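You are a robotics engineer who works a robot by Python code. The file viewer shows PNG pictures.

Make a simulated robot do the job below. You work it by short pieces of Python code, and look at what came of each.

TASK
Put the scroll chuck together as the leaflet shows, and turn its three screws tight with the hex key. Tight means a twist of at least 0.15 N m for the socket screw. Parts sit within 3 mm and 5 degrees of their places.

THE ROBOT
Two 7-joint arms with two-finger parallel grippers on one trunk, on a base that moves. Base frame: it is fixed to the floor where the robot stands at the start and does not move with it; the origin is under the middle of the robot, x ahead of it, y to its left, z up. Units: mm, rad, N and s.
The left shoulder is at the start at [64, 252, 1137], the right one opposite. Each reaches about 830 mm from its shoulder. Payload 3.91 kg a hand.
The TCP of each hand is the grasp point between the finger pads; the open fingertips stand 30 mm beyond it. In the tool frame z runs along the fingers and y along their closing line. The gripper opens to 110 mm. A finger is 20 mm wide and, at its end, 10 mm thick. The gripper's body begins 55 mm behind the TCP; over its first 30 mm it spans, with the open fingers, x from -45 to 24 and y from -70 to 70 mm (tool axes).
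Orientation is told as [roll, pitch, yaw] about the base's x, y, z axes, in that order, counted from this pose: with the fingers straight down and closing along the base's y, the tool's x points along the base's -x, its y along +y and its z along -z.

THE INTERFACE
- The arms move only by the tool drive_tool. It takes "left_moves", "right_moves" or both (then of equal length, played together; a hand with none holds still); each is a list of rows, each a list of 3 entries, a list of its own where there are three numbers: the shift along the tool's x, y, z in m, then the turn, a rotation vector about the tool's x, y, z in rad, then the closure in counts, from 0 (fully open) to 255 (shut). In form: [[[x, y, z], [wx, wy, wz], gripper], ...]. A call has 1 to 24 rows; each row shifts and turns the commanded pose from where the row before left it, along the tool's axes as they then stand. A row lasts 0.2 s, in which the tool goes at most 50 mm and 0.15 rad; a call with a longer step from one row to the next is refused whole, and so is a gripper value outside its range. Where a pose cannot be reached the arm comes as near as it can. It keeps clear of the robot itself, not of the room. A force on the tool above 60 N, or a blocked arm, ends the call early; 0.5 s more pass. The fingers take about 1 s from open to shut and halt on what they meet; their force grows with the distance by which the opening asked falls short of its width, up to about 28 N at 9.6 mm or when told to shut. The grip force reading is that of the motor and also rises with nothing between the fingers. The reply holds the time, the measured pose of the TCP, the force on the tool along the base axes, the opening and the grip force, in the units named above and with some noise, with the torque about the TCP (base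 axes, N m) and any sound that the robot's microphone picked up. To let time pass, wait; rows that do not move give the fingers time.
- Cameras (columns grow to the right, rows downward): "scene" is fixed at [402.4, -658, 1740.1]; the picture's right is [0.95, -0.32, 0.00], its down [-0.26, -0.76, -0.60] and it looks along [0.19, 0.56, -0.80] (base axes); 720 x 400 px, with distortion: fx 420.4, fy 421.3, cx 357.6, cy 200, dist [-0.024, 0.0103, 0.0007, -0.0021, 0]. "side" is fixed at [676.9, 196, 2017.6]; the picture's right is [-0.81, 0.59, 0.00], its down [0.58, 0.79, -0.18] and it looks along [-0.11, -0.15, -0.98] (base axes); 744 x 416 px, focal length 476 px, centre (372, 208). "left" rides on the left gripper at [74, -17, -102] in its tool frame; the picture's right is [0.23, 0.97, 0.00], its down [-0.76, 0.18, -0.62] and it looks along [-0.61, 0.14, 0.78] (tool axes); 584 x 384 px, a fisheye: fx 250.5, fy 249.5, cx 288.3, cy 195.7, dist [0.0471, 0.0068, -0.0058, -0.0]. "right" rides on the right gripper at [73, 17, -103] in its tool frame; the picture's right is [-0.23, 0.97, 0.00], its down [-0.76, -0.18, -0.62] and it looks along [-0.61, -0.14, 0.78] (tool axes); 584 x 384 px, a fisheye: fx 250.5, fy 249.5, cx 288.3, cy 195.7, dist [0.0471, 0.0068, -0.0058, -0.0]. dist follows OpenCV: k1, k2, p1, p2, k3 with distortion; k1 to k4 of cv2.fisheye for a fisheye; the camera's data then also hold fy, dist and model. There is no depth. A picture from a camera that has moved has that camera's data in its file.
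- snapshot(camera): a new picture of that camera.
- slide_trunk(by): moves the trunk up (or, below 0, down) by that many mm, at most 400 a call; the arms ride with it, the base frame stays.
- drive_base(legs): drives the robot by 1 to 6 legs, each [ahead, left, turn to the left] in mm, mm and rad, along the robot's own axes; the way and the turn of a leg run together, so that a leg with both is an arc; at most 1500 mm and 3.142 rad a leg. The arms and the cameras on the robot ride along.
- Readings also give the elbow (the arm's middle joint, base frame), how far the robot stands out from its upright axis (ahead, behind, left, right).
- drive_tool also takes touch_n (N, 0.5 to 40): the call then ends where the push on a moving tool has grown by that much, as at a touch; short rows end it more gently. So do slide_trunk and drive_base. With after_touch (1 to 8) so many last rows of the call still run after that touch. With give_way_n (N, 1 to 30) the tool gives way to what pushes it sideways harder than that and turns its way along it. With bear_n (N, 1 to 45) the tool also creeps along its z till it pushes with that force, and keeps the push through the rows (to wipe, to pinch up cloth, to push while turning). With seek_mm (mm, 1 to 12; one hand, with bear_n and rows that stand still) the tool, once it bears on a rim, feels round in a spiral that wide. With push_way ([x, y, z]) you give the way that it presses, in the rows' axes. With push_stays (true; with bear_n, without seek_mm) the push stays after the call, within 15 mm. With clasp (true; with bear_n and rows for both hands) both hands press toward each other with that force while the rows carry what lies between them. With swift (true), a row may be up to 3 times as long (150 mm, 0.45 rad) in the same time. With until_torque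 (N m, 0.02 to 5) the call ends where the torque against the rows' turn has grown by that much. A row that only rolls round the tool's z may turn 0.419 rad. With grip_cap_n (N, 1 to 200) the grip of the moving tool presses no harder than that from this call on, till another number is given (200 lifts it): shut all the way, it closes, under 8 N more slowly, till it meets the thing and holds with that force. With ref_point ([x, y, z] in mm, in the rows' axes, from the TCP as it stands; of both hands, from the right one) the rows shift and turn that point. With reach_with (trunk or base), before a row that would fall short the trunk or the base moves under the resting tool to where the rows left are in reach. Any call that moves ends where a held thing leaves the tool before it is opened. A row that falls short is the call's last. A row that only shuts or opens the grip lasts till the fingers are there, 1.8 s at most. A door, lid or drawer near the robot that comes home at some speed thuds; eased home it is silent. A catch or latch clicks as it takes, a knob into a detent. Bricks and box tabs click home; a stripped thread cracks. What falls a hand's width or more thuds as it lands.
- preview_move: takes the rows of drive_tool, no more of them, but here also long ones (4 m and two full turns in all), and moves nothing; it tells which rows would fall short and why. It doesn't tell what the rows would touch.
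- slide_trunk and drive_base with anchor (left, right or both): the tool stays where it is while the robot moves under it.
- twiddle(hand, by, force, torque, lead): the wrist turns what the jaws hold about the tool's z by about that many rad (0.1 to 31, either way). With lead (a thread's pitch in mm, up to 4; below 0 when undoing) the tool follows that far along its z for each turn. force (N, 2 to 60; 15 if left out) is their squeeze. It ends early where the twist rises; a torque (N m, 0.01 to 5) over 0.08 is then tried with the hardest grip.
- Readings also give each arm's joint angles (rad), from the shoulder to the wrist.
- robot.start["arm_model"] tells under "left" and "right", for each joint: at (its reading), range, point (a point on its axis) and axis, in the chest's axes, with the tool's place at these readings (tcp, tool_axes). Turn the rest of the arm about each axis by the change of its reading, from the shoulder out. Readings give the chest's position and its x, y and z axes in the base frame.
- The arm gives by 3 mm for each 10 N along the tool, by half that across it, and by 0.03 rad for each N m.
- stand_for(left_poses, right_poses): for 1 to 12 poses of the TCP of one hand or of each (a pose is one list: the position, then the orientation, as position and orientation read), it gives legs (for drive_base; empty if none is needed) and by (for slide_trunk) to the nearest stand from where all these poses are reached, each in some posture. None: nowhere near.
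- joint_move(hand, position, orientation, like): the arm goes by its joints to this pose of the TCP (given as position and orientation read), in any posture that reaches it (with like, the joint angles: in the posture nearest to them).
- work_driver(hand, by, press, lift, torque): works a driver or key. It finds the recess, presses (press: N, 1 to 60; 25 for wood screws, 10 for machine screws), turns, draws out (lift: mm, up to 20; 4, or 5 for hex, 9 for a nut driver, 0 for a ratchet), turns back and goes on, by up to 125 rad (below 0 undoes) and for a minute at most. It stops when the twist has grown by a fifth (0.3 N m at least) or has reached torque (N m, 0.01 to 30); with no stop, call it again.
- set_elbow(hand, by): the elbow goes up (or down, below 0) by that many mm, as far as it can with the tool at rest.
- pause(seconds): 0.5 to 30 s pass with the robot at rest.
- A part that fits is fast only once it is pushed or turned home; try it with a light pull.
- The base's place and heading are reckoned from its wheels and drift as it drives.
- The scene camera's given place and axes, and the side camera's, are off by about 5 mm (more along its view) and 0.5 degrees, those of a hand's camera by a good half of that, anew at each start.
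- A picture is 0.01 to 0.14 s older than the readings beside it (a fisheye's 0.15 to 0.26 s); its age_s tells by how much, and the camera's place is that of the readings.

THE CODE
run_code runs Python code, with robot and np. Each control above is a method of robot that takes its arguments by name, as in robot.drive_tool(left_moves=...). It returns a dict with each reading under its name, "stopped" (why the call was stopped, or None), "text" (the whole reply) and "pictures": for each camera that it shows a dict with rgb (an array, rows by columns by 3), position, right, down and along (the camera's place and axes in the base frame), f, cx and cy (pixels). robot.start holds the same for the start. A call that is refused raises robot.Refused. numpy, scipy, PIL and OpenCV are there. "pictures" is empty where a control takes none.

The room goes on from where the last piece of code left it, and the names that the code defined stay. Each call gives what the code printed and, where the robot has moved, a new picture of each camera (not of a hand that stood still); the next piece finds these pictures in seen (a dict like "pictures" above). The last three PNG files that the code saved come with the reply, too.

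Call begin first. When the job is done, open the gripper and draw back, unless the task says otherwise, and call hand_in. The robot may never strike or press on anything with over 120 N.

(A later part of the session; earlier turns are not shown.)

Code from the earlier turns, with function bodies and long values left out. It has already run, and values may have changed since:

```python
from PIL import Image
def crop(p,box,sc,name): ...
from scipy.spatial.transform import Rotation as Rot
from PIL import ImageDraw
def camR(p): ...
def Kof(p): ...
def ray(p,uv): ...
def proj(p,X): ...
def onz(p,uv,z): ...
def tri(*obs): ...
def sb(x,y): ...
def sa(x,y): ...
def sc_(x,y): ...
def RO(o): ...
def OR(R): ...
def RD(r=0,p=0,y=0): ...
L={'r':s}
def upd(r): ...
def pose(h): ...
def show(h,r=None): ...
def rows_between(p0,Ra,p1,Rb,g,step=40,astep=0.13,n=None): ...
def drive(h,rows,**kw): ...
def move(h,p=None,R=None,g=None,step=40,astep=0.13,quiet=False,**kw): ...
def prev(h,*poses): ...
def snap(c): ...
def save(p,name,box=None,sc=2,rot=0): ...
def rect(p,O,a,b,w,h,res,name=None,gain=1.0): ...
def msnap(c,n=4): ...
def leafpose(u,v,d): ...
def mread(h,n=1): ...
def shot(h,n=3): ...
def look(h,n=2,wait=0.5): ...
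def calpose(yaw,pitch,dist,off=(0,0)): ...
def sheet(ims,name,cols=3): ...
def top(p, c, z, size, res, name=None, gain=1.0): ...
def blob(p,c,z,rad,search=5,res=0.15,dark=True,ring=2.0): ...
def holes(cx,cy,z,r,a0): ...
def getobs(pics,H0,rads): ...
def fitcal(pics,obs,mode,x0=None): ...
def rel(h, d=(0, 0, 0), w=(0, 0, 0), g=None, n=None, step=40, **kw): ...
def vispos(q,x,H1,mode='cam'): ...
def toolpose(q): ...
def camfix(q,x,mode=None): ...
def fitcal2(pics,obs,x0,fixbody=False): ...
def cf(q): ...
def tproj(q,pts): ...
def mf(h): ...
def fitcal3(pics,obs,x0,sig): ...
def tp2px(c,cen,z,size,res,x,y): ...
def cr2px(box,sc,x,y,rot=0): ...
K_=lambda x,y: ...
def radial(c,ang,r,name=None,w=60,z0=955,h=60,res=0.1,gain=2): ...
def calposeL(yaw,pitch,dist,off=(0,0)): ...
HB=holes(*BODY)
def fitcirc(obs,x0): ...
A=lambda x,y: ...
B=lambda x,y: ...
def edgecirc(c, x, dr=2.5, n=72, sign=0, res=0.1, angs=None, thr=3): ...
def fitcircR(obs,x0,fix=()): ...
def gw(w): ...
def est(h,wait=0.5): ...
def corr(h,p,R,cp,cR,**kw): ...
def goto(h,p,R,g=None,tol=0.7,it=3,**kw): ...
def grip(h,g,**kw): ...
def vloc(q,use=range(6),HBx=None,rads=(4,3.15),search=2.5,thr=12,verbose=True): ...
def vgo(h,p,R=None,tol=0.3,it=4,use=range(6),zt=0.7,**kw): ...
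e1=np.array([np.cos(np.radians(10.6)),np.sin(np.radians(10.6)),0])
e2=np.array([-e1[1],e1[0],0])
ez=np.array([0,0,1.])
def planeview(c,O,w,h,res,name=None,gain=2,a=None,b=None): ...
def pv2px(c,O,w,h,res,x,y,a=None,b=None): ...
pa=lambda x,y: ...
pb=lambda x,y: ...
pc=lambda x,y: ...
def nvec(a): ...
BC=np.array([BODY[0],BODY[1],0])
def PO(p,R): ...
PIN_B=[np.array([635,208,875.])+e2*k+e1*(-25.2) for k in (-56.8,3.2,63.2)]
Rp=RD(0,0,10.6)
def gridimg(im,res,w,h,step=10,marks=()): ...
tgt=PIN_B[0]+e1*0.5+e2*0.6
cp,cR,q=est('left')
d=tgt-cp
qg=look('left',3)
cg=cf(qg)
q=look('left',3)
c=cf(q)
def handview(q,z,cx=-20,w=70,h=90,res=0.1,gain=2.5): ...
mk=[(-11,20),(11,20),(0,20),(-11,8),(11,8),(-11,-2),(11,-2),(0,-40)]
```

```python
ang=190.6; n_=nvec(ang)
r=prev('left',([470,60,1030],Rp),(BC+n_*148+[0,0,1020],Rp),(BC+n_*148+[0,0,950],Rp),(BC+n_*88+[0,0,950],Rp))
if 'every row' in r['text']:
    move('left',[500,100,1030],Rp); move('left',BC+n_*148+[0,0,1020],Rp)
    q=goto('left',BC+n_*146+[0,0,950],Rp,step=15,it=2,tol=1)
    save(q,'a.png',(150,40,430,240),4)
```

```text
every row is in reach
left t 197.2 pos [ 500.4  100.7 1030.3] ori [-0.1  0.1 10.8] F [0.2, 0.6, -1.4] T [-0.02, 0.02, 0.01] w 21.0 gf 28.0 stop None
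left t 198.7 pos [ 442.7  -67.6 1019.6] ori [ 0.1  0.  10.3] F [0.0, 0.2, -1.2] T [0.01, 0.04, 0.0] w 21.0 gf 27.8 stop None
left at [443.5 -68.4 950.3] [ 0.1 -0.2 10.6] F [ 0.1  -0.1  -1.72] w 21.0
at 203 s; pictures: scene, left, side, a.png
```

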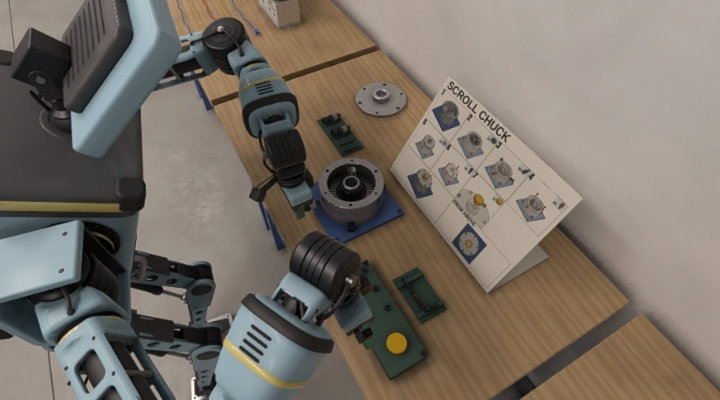

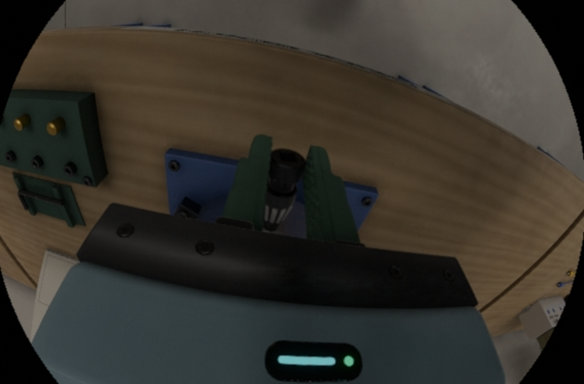

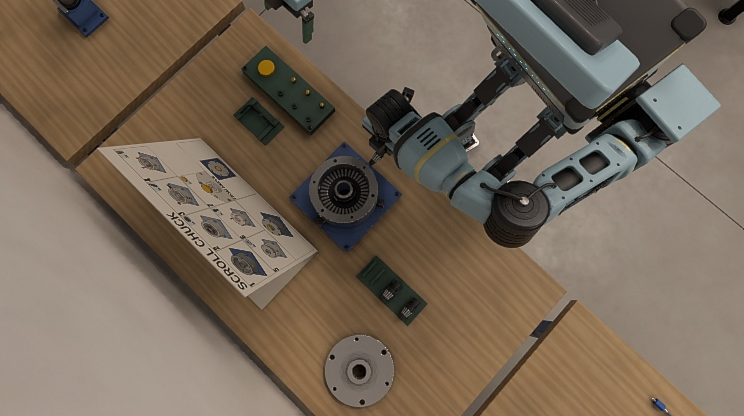

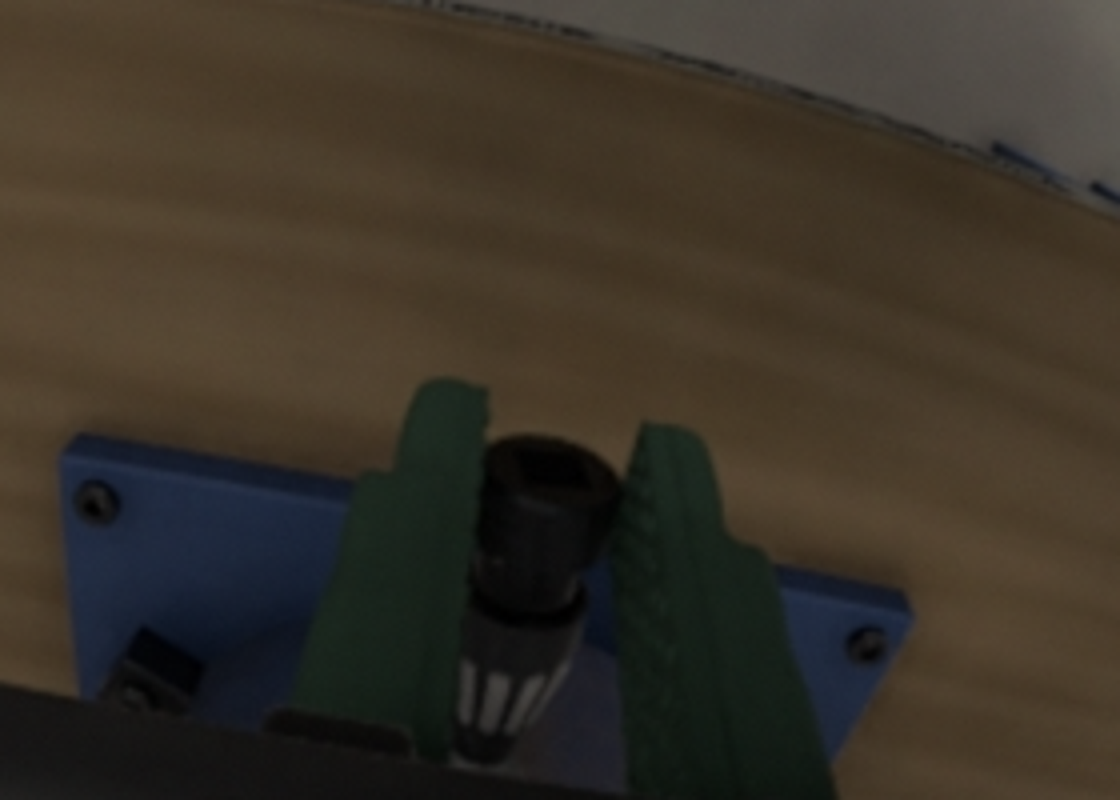

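```python
def radstate(h,ang,wait=0.6):
    q=look(h,1,wait); c=cf(q); n=nvec(ang); t=nvec(ang+90); d=c['cp']-BC; F=mf(h)
    return q,np.array([d@n,d@t,d[2]]),np.array([F@n,F@t,F[2]])
def insert(h,ang,rend,z,w0=-1.25,maxit=20):
    n=nvec(ang); t=nvec(ang+90); touched=False
    q,x,F=radstate(h,ang)
    for i in range(maxit):
        if x[0]<rend+0.7: break
        Fl=np.array([F[1],F[2]-w0])
        if np.abs(Fl).max()>1.2: touched=True
        dl=np.where(np.abs(Fl)>0.8,Fl*np.array([0.17,0.3]),0) if touched else -0.5*np.array([x[1],x[2]-z])
        dl=np.clip(dl,-1.2,1.2)
        st=min(x[0]-rend, 10 if x[0]>128 else 4)
        r=rel(h,-n*st+t*dl[0]+ez*dl[1],n=4,touch_n=7)
        q,x,F=radstate(h,ang); print(np.round(x,1),np.round(F,1),L['r'][h+'_torque'],'stop' if r['stopped'] else '')
        if F[0]>12: break
    return q
q=insert('left',190.6,104,950)
save(q,'a.png',(150,40,430,240),4)
```

```text
[137.8   0.2 948.9] [ 0.  -0.2 -1. ] [-0.02, 0.0, -0.03] 
[127.8   0.1 950.3] [-0.5  0.1 -1.1] [-0.01, 0.04, 0.0] 
[124.    0.7 950.2] [-0.  -0.  -0.9] [-0.02, 0.05, 0.0] 
[120.    0.2 950.2] [ 0.   0.2 -0.8] [-0.03, 0.02, -0.02] 
[115.2  -0.1 950.7] [ 0.1  0.3 -1.1] [0.0, 0.03, -0.05] 
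[112.9   0.5 949. ] [-0.5 -0.1 -1.4] [0.0, 0.03, -0.04] 
[108.1  -0.9 948.9] [-0.2  0.  -0.9] [-0.03, -0.01, -0.02] 
[103.6  -0.9 948.7] [ 0.5  1.3 -0.3] [-0.06, -0.02, -0.05]
at 217 s; pictures: scene, left, side, a.png
```

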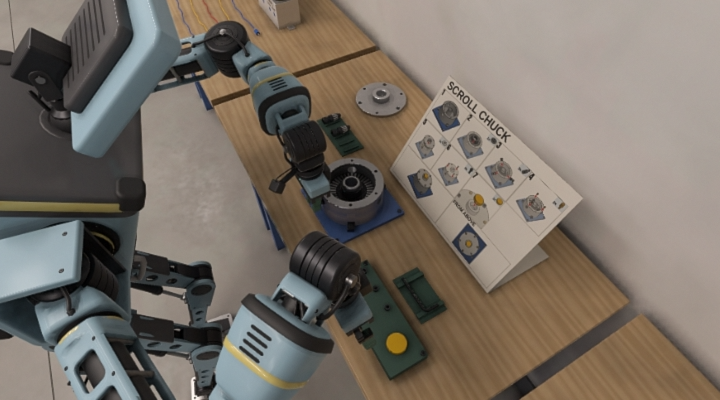

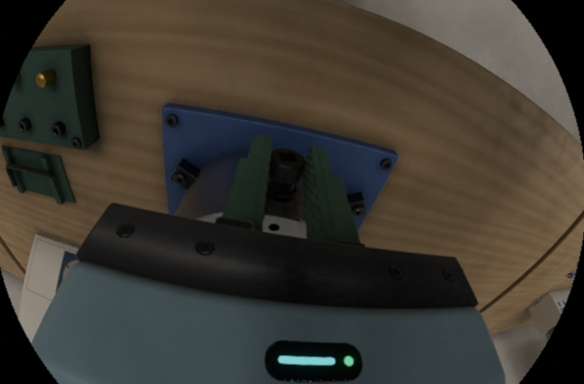

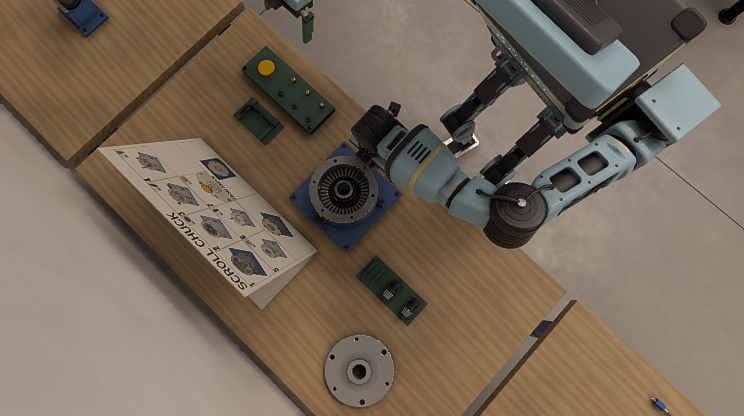

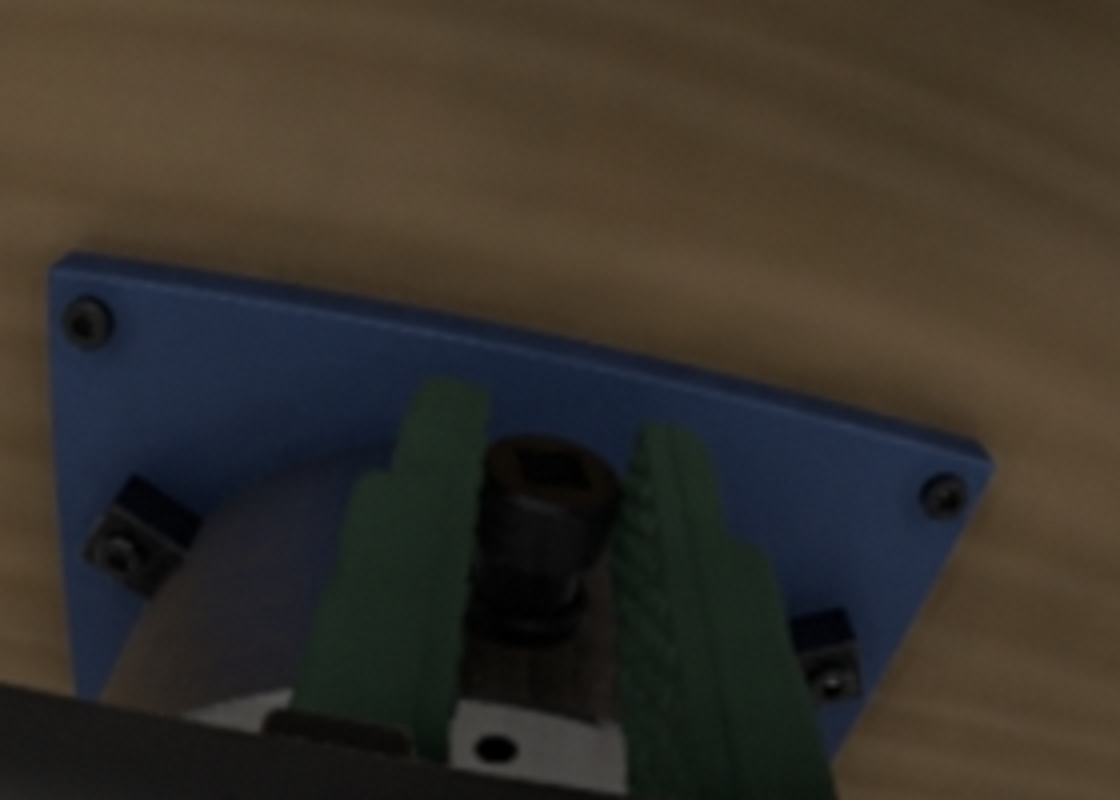

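```python
rel('left',nvec(280.6)*0.4+ez*0.4,n=1)
q=insert('left',190.6,89.3,949.6,maxit=6)
save(q,'a.png',(150,40,430,240),4)
```

```text
[100.3   0.  949.5] [ 0.  -0.  -0.9] [0.0, -0.02, 0.02] 
[ 95.7   0.5 950.1] [ 1.3 -1.9 -3.2] [0.05, 0.1, 0.03] 
[ 91.    0.8 948.4] [-0.2 -0.7 -0.7] [-0.01, 0.04, 0.01] 
[ 89.6   1.2 949.8] [-0.   0.  -1.2] [0.0, 0.04, 0.02]
at 226 s; pictures: scene, left, side, a.png
```

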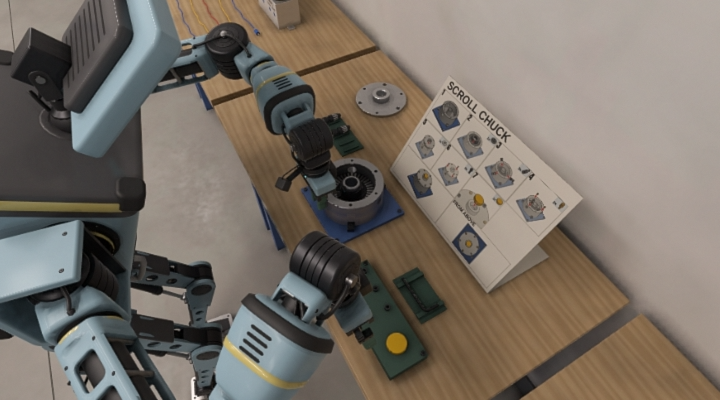

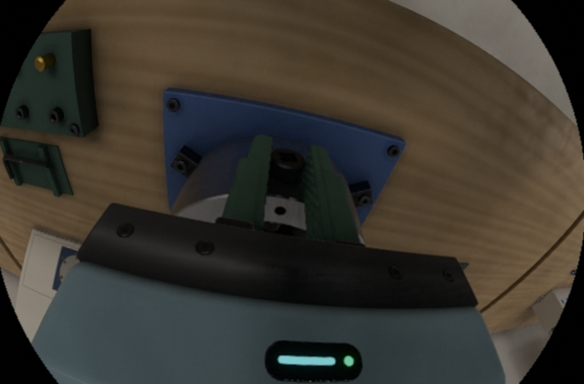

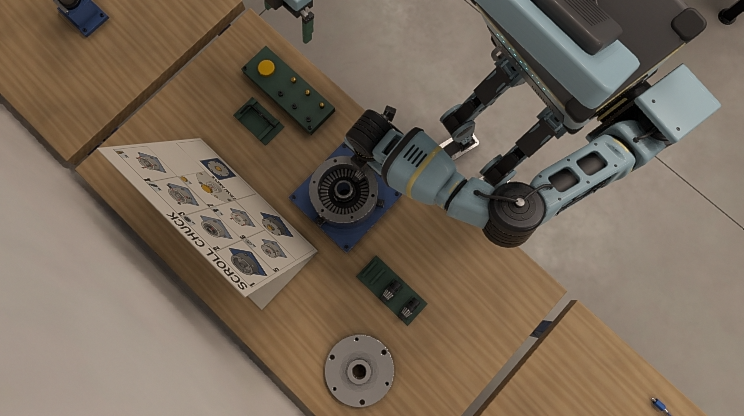

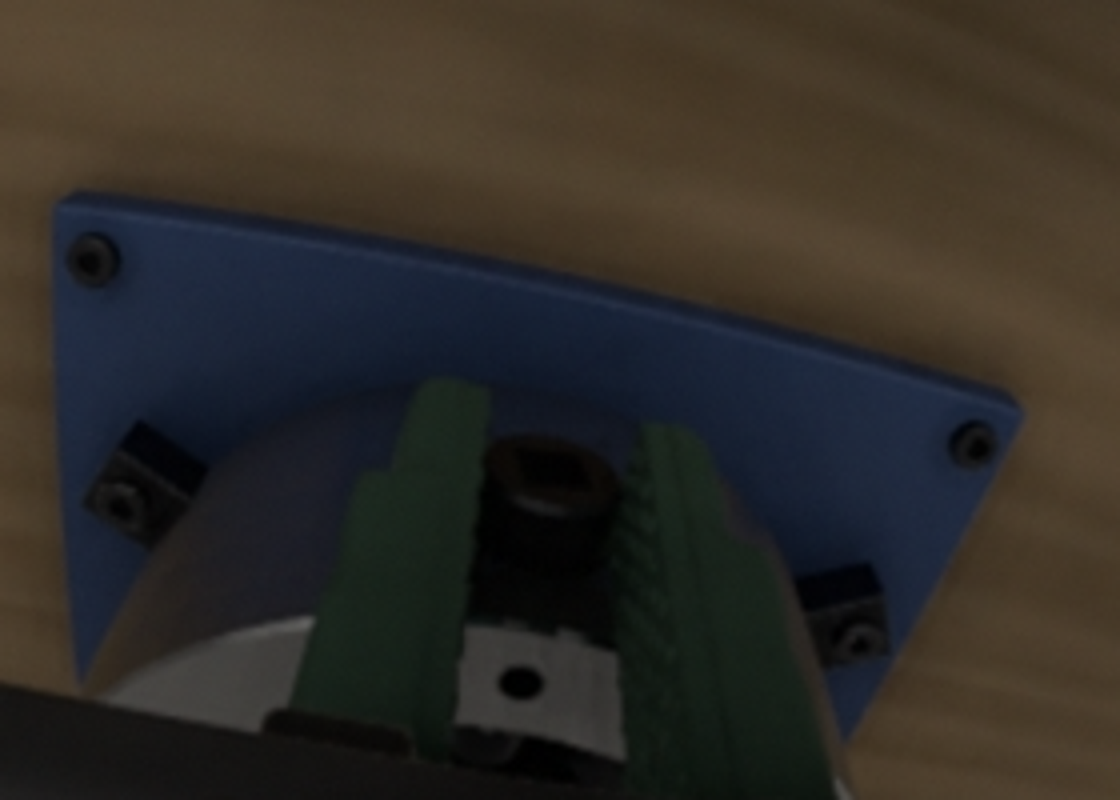

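```python
n_=nvec(190.6)
r=rel('left',-n_*3,n=6,touch_n=4); q,x,F=radstate('left',190.6); print(x,F,r['stopped'])
grip('left',gw(32))
rel('left',n_*20,n=4); q1=look('left',3)
grip('left',255)
def pushpin(h,ang,f=8):
    n=nvec(ang); t=nvec(ang+90)
    q,x,F=radstate(h,ang); rel(h,-t*x[1]+ez*(947-x[2])-n*(x[0]-103),n=2)
    q,x,F=radstate(h,ang); print(x,F)
    r=rel(h,-n*10,n=20,touch_n=f); q,x,F=radstate(h,ang); print(x,F,r['stopped'])
    rel(h,-n*1.5,n=3); q,x,F=radstate(h,ang); print(x,F,[l for l in L['r']['text'].split('\n') if 'sound' in l])
    return q
q2=pushpin('left',190.6)
rel('left',n_*12,n=2); rel('left',(0,0,50),n=3)
move('left',BC+n_*15+[0,0,1015],Rp,g=0)
q=look('left',3); c=vloc(q)
planeview(c,BC+n_*55+[0,0,925],90,100,0.1,'a.png',2.5)
```

```text
[ 88.101  -0.59  950.183] [ 0.974  0.255 -1.61 ] stopped in row 6 (left hand): the force on the tool changed by as much as was asked; the commanded pose now lies on the row's line, as far along as the tool got
left t 228.7 pos [499.4 -57.5 950.1] ori [ 0.1 -0.1 10.5] F [0.5, 0.1, -0.4] T [0.0, -0.02, 0.01] w 31.9 gf 0.0 stop None
left t 231.2 pos [480.  -60.  949.7] ori [ 0.1 -0.1 10.5] F [-0.8, -0.1, 0.2] T [-0.01, 0.01, -0.01] w 0.0 gf 22.1 stop None
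[103.162   1.181 947.926] [-0.248  0.036  0.04 ]
[ 94.577   0.656 948.023] [ 3.26 -0.03 -0.36] None
[ 95.551   0.938 947.982] [ 5.745 -1.92   0.33 ] []
left t 242.5 pos [ 574.8  -41.5 1013.8] ori [ 0.2  0.2 10.7] F [-0.5, 0.2, 0.6] T [0.03, 0.0, 0.0] w 109.8 gf 0.1 stop None
  vloc [ 575.35  -42.36 1013.64] d [ 0.46 -0.66 -0.41] holes [(0, 47), (1, 46), (2, 49), (3, 37), (4, 37), (5, 45)] res 0.37 ori [ 0.19 -0.15 10.79]
at 243 s; pictures: scene, left, side, a.png
```

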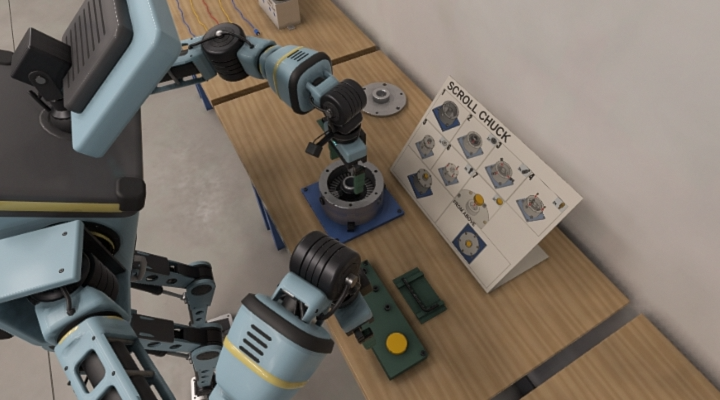

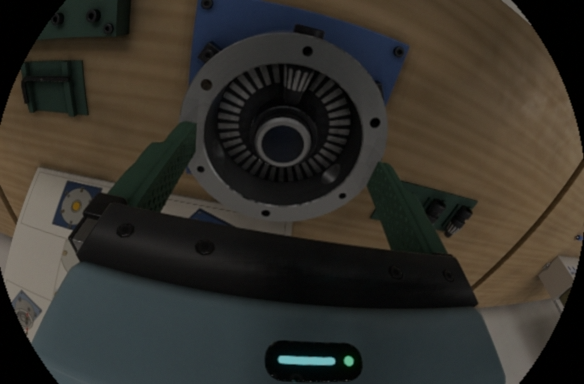

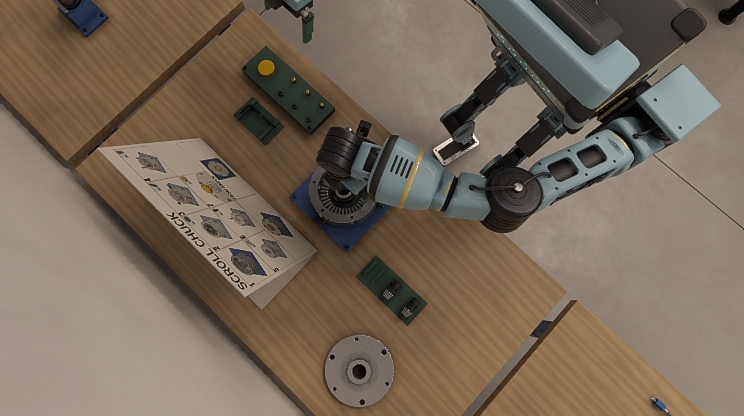

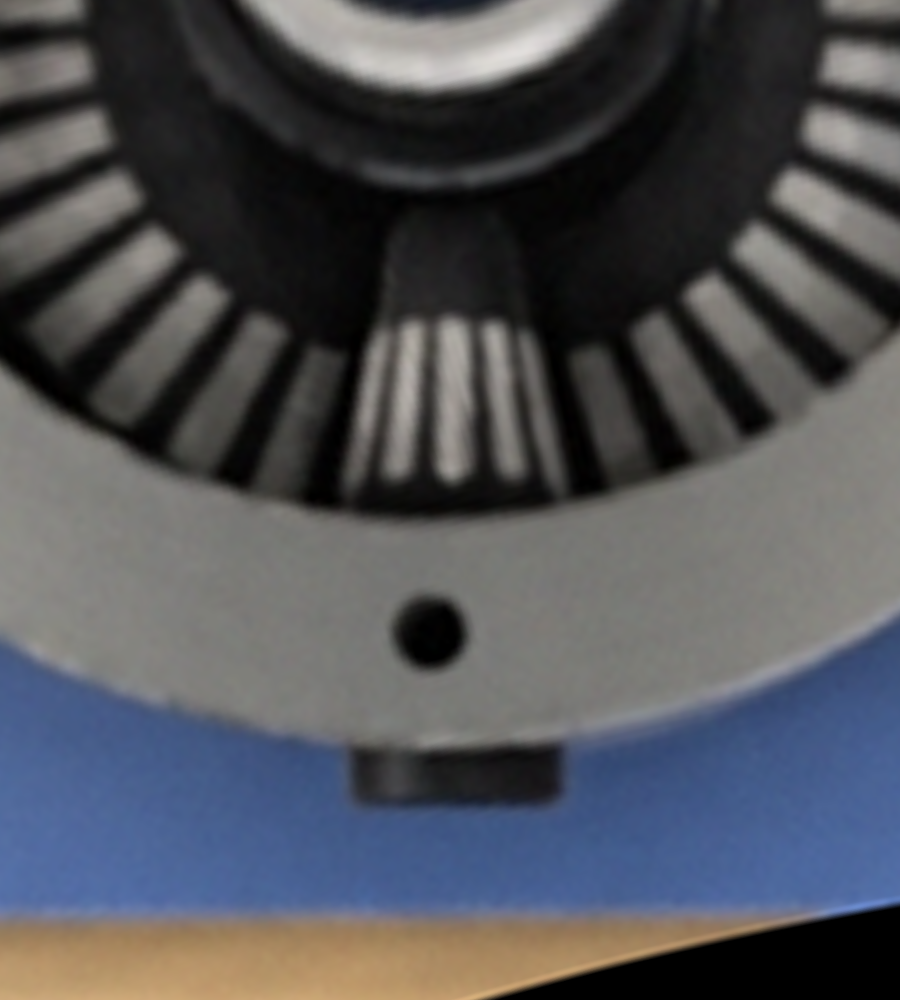

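```python
move('left',[520,80,1060],Rp); move('left',[470,200,1060],Rp)
r=upd(robot.drive_base(legs=[[160,0,0]])); print(r['text'])
```

```text
left t 244.3 pos [ 519.4   75.2 1060.7] ori [-0.2  0.1 10.6] F [0.0, -0.1, -0.9] T [-0.01, 0.0, -0.01] w 109.8 gf 0.0 stop None
left t 245.7 pos [ 467.8  201.4 1059.3] ori [-0.1  0.1 10.6] F [0.2, 0.0, -0.3] T [0.04, -0.02, -0.02] w 109.8 gf 0.1 stop None
time_s: 247.7
left_position: [630.4, 203.1, 1059.7]
left_orientation: [0.001, 0.006, 0.186]
left_wrist_force: [-0.8, 0.3, -0.7]
left_torque: [0.01, 0.01, -0.01]
left_gripper_width: 109.8
left_grip_force: 0.0
left_joint angles: [2.365, 0.778, -1.644, 1.894, -1.295, 1.649, -1.84]
left_elbow: [471.6, 466.5, 1222.0]
right_position: [632.4, -399.9, 1079.9]
right_orientation: [0.004, -0.176, 0.18]
right_wrist_force: [-0.9, -0.4, 0.3]
right_torque: [-0.02, 0.03, -0.03]
right_gripper_width: 109.5
right_grip_force: 0.0
right_joint angles: [2.053, 1.248, -1.189, 1.883, 1.623, -1.789, 0.459]
right_elbow: [359.1, -557.9, 1146.5]
trunk travel left (down, up): [-401.0, 114.0]
robot x, y, heading: [164.2, -2.2, 0.002]
stands out: [518.0, 291.0, 531.0, 631.0]
chest position: [208.7, 0.1, 1145.0]
chest axes: [[0.8932, 0.0012, -0.4496], [-0.0013, 1.0, 0.0], [0.4496, 0.0006, 0.8932]]
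at 248 s; pictures: scene, right, left, side
```

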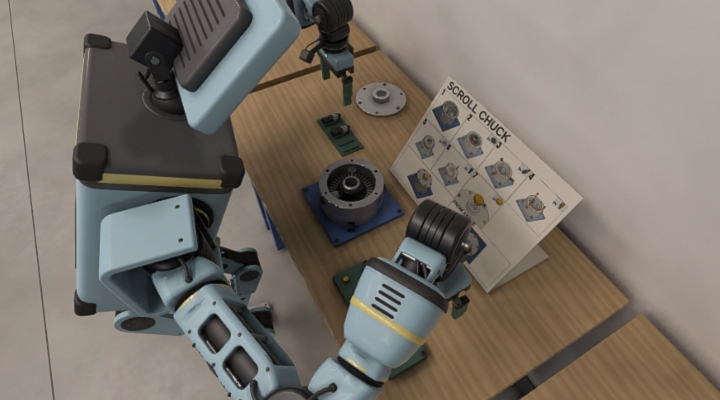

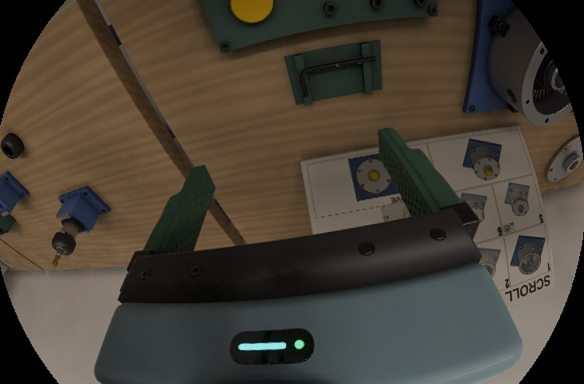

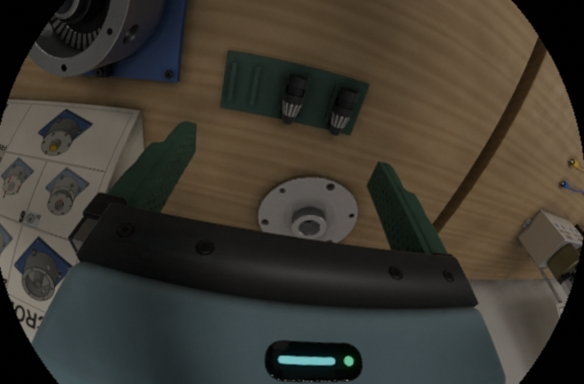

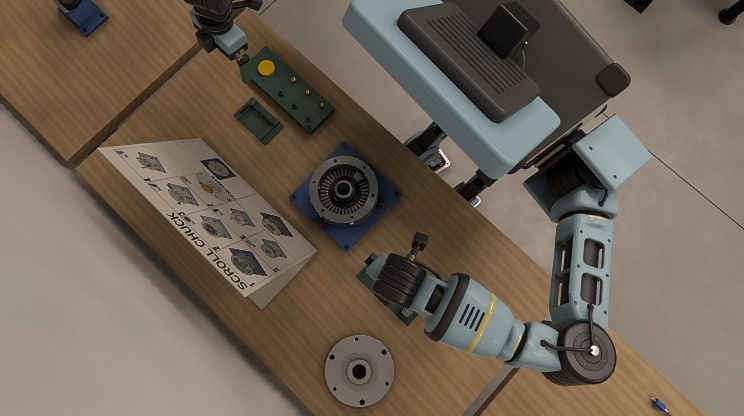

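```python
move('right',[560,-420,1080],RD(0,0,10))
ds=[]
for a,b in [calposeL(10,0,200),calposeL(60,0,200),calposeL(130,0,210),calposeL(60,0,230),calposeL(10,-10,220)]:
    move('left',a,b,quiet=True); q=look('left'); c0=cf(q); c=vloc(q,search=6); ds.append(c['cp']-c0['cp'])
    Xs=np.array([blob(c0,HB[k],948,(4,3.15)[k%2],search=6)[0] for k in range(6)]); cen=Xs.mean(0)
    print('    centre',cen,'ang',np.round((np.degrees(np.arctan2(Xs[:,1]-cen[1],Xs[:,0]-cen[0]))-60*np.arange(6))%360,2),q['j'])
print(np.mean(ds,0))
```

```text
right t 248.6 pos [ 559.8 -417.7 1080.4] ori [-0.3 -0.1  9.9] F [0.1, -1.0, -0.3] T [-0.01, -0.02, -0.02] w 109.5 gf 0.0 stop None
  vloc [ 594.01  -37.36 1035.45] d [-2.58 -1.27  0.19] holes [(0, 49), (1, 48), (2, 40), (3, 34), (4, 41), (5, 44)] res 0.26 ori [ 0.07 -0.11 10.17]
    centre [590.47  -39.403 948.   ] ang [10.7  10.74 10.76 10.76 10.75 10.71] [2.325, 0.136, -1.621, 1.658, -1.293, 1.538, -1.456]
  vloc [ 592.81  -32.97 1032.04] d [-1.3  -0.34  0.41] holes [(0, 51), (1, 45), (2, 35), (3, 25), (4, 46), (5, 40)] res 0.47 ori [ 0.1  -0.15 59.94]
    centre [589.224 -40.478 948.   ] ang [10.71 10.76 10.79 10.83 10.86 10.79] [2.386, 0.141, -1.702, 1.674, -1.237, 1.464, -0.606]
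  vloc [ 582.58  -37.51 1044.72] d [-2.21 -0.69 -0.4 ] holes [(0, 49), (1, 44), (2, 26), (3, 23), (4, 75), (5, 45)] res 0.47 ori [  0.17  -0.03 130.07]
    centre [590.088 -39.91  948.   ] ang [10.86 10.78 10.77 10.86 10.87 10.89] [2.517, 0.113, -1.812, 1.688, -1.105, 1.356, 0.59]
  vloc [ 587.8   -42.51 1061.76] d [-2.23 -0.57  0.63] holes [(0, 50), (1, 41), (2, 34), (3, 28), (4, 47), (5, 41)] res 0.41 ori [-0.32  0.07 59.66]
    centre [590.12  -40.326 948.   ] ang [10.81 10.82 10.84 10.88 10.86 10.83] [2.419, 0.122, -1.655, 1.644, -1.199, 1.506, -0.607]
  vloc [ 572.18  -41.64 1053.14] d [-1.89 -0.38 -0.35] holes [(0, 45), (1, 44), (2, 48), (3, 36), (4, 41), (5, 43)] res 0.48 ori [  0.24 -10.12  10.12]
    centre [590.015 -40.188 948.   ] ang [10.86 10.96 10.92 10.91 10.96 10.85] [2.402, 0.113, -1.625, 1.794, -1.388, 1.532, -1.302]
[-2.042 -0.649  0.096]
at 262 s; pictures: scene, right, left, side
```

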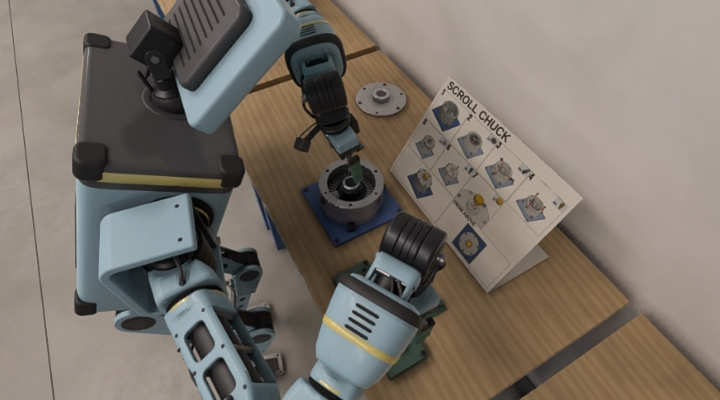

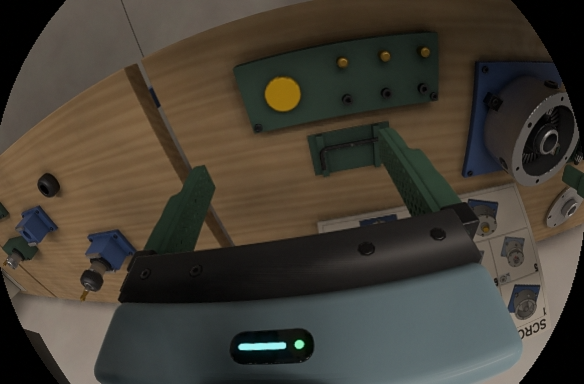

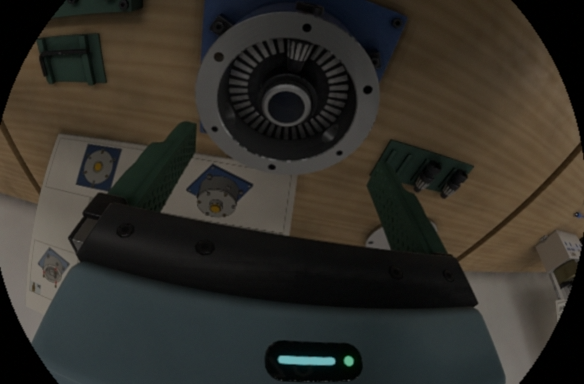

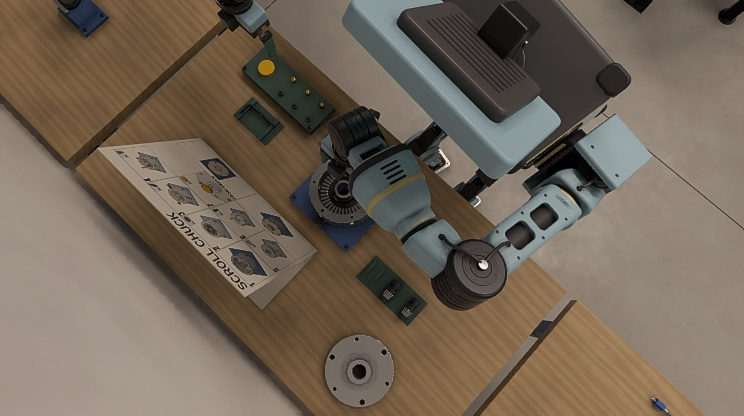

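```python
OLDC=BC.copy()
BODY=np.array([590.0,-40.0,947.95,70.24,10.75]); HB=holes(*BODY); BC=np.array([BODY[0],BODY[1],0])
def newf(p): return BC+Rot.from_euler('z',0.1,degrees=True).as_matrix()@(np.array(p,float)-OLDC)
PIN_B=[newf(p)+e2*0.8 for p in PIN_B]
e1=nvec(10.75); e2=nvec(100.75); Rp=RD(0,0,10.75)
pk=PIN_B[1]
prev('left',(pk+[0,0,130],Rp),(pk+[0,0,25],Rp),(pk+[0,0,150],Rp),([640,60,1030],RD(0,0,70)),(BC+nvec(310.75)*148+[0,0,1030],RD(0,0,130.75)),(BC+nvec(310.75)*148+[0,0,950],RD(0,0,130.75)),(BC+nvec(310.75)*88+[0,0,950],RD(0,0,130.75)))
pk=PIN_B[2]
prev('left',(pk+[0,0,130],Rp),(pk+[0,0,25],Rp),(pk+[0,0,150],Rp),([630,160,1030],RD(0,0,130)),(BC+nvec(70.75)*148+[0,0,1030],RD(0,0,250.75)),(BC+nvec(70.75)*148+[0,0,950],RD(0,0,250.75)),(BC+nvec(70.75)*88+[0,0,950],RD(0,0,250.75)))
print(BC+nvec(310.75)*148, BC+nvec(310.75)*(148+100))
```

```text
left hand would fall short: row 5, 6 (row 5: the arm would meet the robot's body; short by 27.0 mm and 0.14 rad; another posture of the arm reaches the last pose; with reach_with the robot looks for a place from which the rows are in reach)
every row is in reach
[ 686.608 -152.12     0.   ] [ 751.884 -227.876    0.   ]
at 262 s; pictures: scene, side
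```

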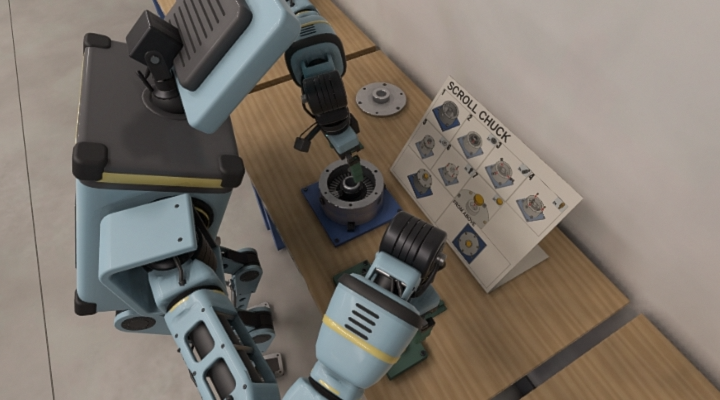

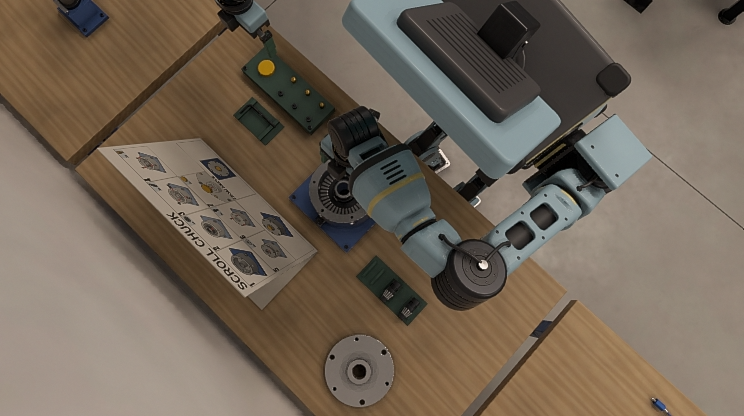

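```python
def pinion_over(pk):
    move('left',pk+[0,0,130],Rp,g=gw(31),quiet=True)
    move('left',pk+e1*0.5+[0,0,47],Rp,quiet=True)
    q=look('left',3); c=cf(q); print(c['cp'],c['cp']-pk,np.degrees(OR(c['cR'])))
    gridimg(planeview(c,pk+e1*20,70,90,0.1,None,2.5),0.1,70,90,marks=mk).save('a.png'); return c
c=pinion_over(PIN_B[2])
```

```text
[598.859 266.851 925.708] [-1.093 -0.1   50.708] [-0.045  0.015 10.691]
at 265 s; pictures: scene, left, side, a.png
```

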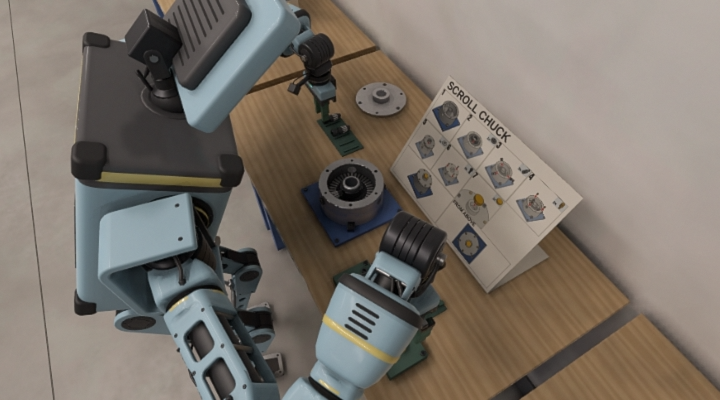

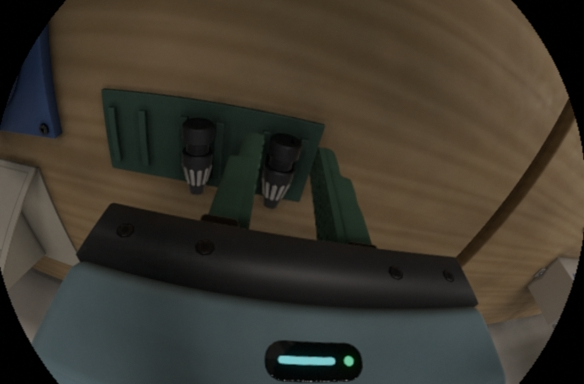

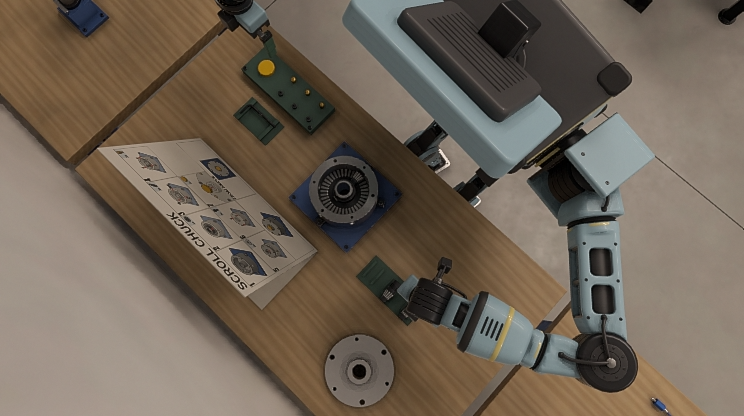

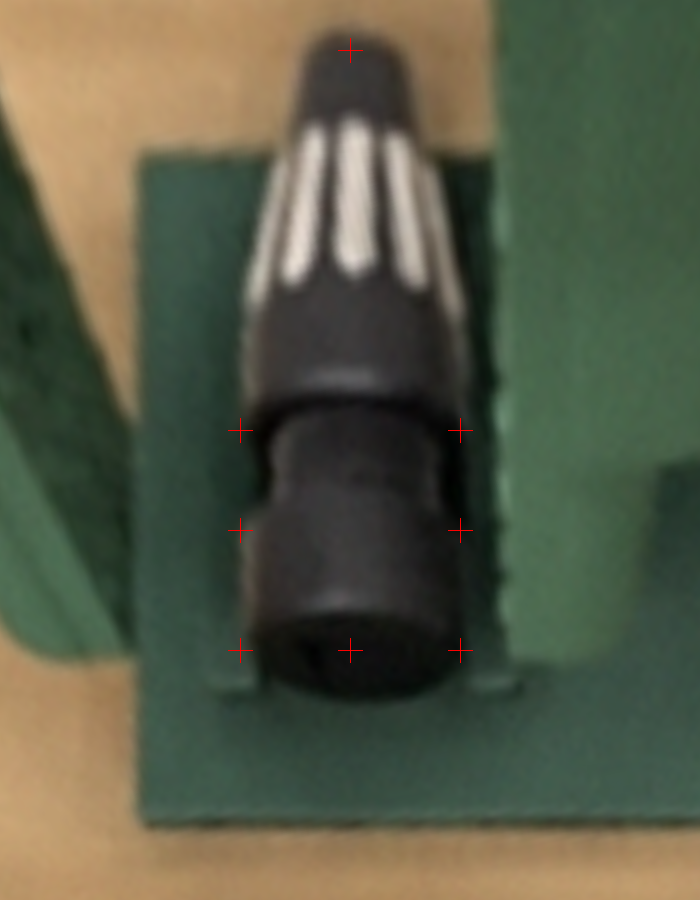

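```python
def pinion_pick(pk,c,off):
    tgt=pk+off
    d=tgt-c['cp']; rel('left',(d[0],d[1],905-c['cp'][2]),n=5)
    cp,cR,q=est('left'); d=tgt-cp; print(d)
    r=rel('left',(d[0]*.7,d[1]*.7,0),n=1)
    r=rel('left',(0,0,-11),n=14,touch_n=3); cp,cR,q=est('left'); print(cp,cp-tgt,r['stopped'])
    if cp[2]>900.5: print('high!'); return
    d=tgt-cp
    rel('left',e2*(d@e2)*0.6+[0,0,1.3],n=1)
    grip('left',255); qg=look('left',3); cg=cf(qg); print(cg['cp'],mf('left'))
    rel('left',(0,0,25),n=5); rel('left',(0,0,100),n=4); q=look('left',3); show('left'); print(mf('left'))
    sheet([np.array(gridimg(handview(k,24.5),0.1,70,90,marks=mk)) for k in (qg,q)],'a.png',2)
pinion_pick(PIN_B[2],c,e1*(-0.3)+e2*(-0.3))
```

```text
[  0.871   0.877 -28.189]
[598.57  266.852 898.165] [-1.144  0.253 23.165] stopped in row 8 (left hand): the force on the tool changed by as much as was asked; the commanded pose now lies on the row's line, as far along as the tool got
left t 271.2 pos [598.8 267.2 900.6] ori [ 0.1 -0.1 10.8] F [0.0, -0.5, -0.3] T [0.01, -0.02, 0.03] w 20.8 gf 27.8 stop None
[599.543 266.698 900.559] [0.02 0.57 0.39]
left t 274.7 pos [ 599.1  265.8 1027.1] ori [-0.1  0.  10.7] F [-0.1, 0.1, -1.3] T [0.04, 0.03, -0.03] w 20.9 gf 27.8 stop None
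[-0.65 -0.17 -0.99]
at 275 s; pictures: scene, left, side, a.png
```

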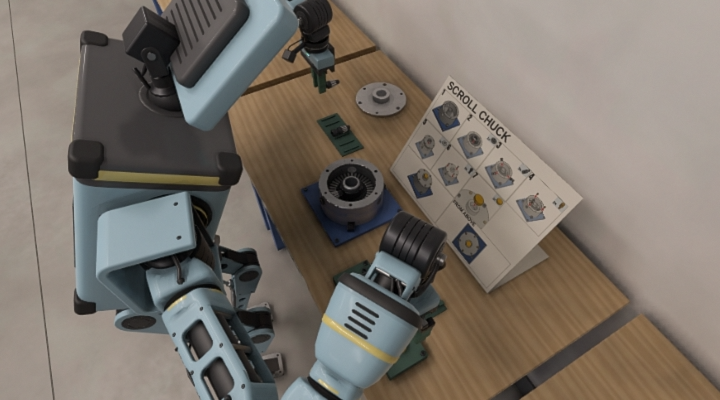

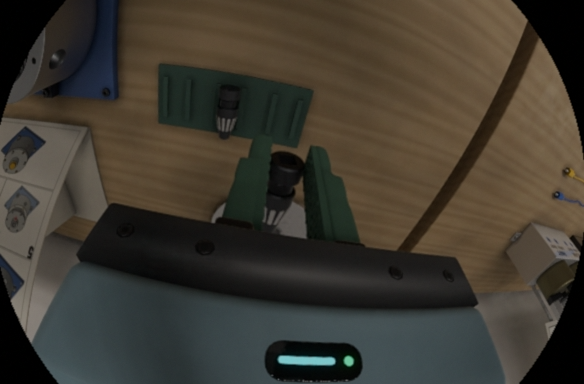

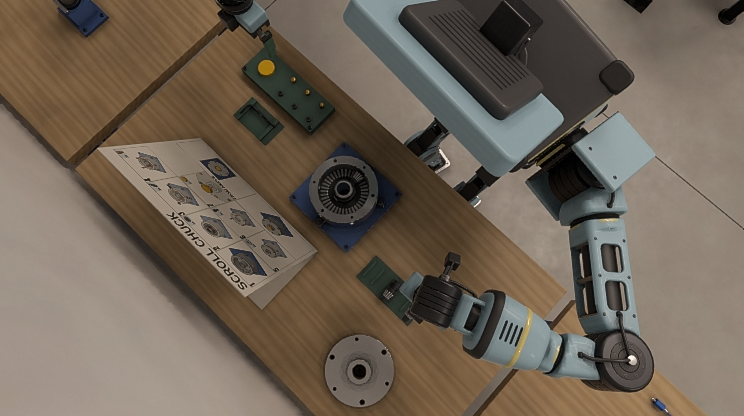

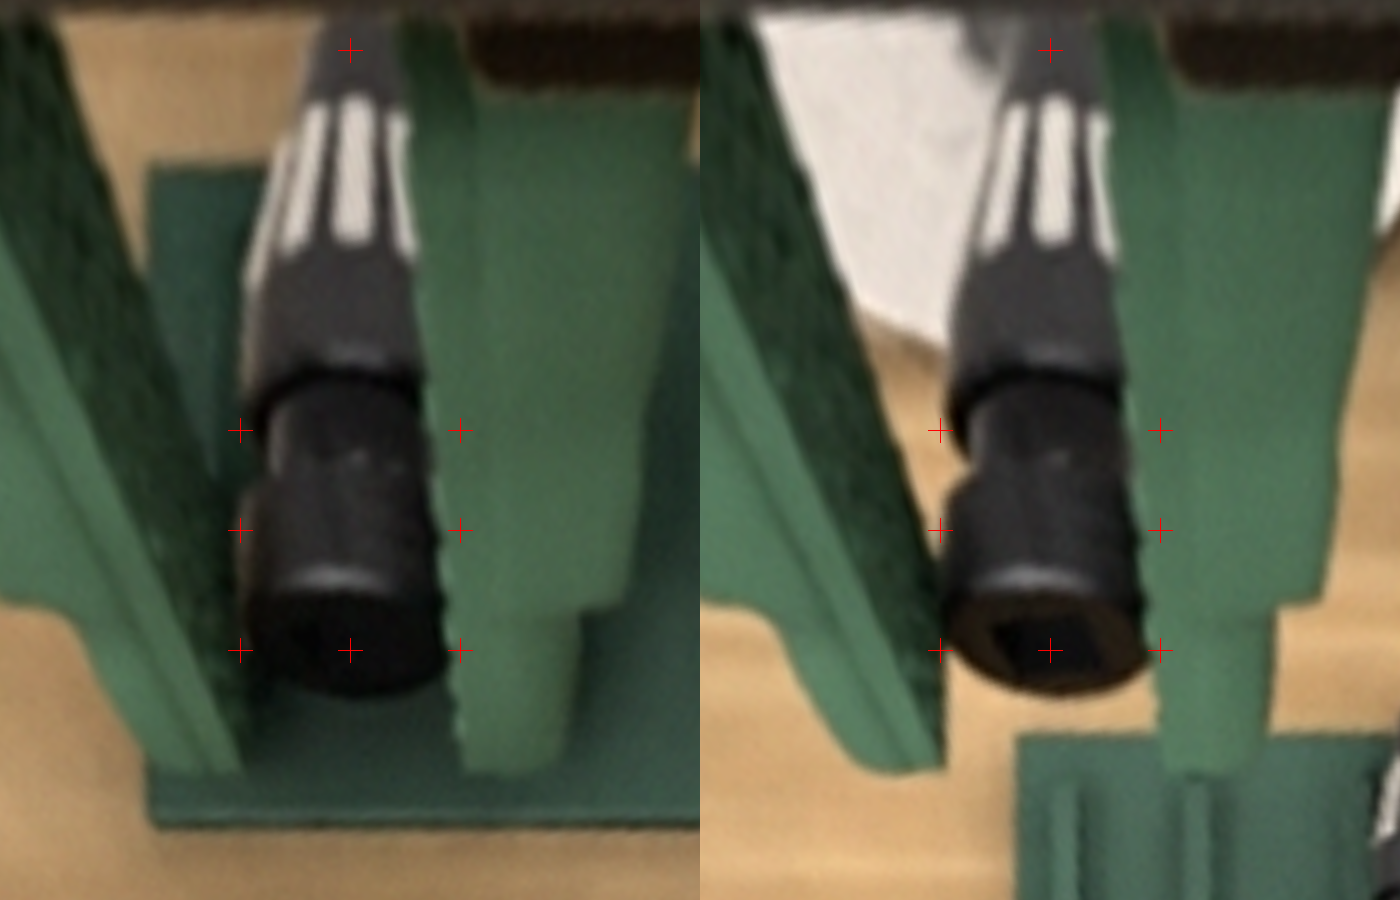

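```python
ang=70.75; n_=nvec(ang); Ri=RD(0,0,ang+180)
move('left',[630,160,1030],RD(0,0,130))
move('left',BC+n_*150+[0,0,1030],Ri); print(L['r']['left_joint angles'])
q=goto('left',BC+n_*148+[0,0,950],Ri,step=15,it=2,tol=1)
q=insert('left',ang,104,949.8)
save(q,'a.png',(150,40,430,240),4)
```

```text
left t 278.6 pos [ 630.2  160.  1029.6] ori [ -0.1  -0.3 129.9] F [-0.8, -0.3, -0.4] T [-0.02, -0.03, -0.01] w 20.9 gf 27.7 stop None
left t 282.3 pos [ 638.9  101.2 1029. ] ori [  -0.1    0.  -109.4] F [0.7, -0.5, -1.2] T [0.03, -0.02, -0.01] w 20.9 gf 28.1 stop None
[2.527, 0.463, -1.923, 1.791, -1.169, 1.37, 2.442]
left at [639.5  99.5 948.7] [   0.4    0.1 -108.9] F [ 0.18 -0.09 -1.47] w 20.9
[138.1   0.2 951. ] [-0.1 -0.1 -1.1] [0.06, -0.01, -0.01] 
[128.4   0.1 949.9] [ 0.1  0.1 -1.6] [0.03, 0.01, -0.03] 
[118.5   0.3 950.3] [-0.2 -0.  -1.5] [0.0, -0.02, 0.04] 
[115.9  -0.  949.7] [ 0.2 -0.3 -1.2] [0.02, 0.0, 0.01] 
[111.5  -0.3 949.8] [ 0.1 -0.4 -0.9] [0.04, 0.0, 0.01] 
[106.1  -0.  949.4] [-0.1 -0.7 -0.8] [0.0, -0.02, -0.01] 
[105.2   0.7 950.9] [ 0.1  0.2 -1.4] [0.02, -0.01, 0.02] 
[103.3  -0.4 949.7] [ 0.1 -0.2 -1.2] [0.0, -0.01, 0.0]
at 301 s; pictures: scene, left, side, a.png
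```

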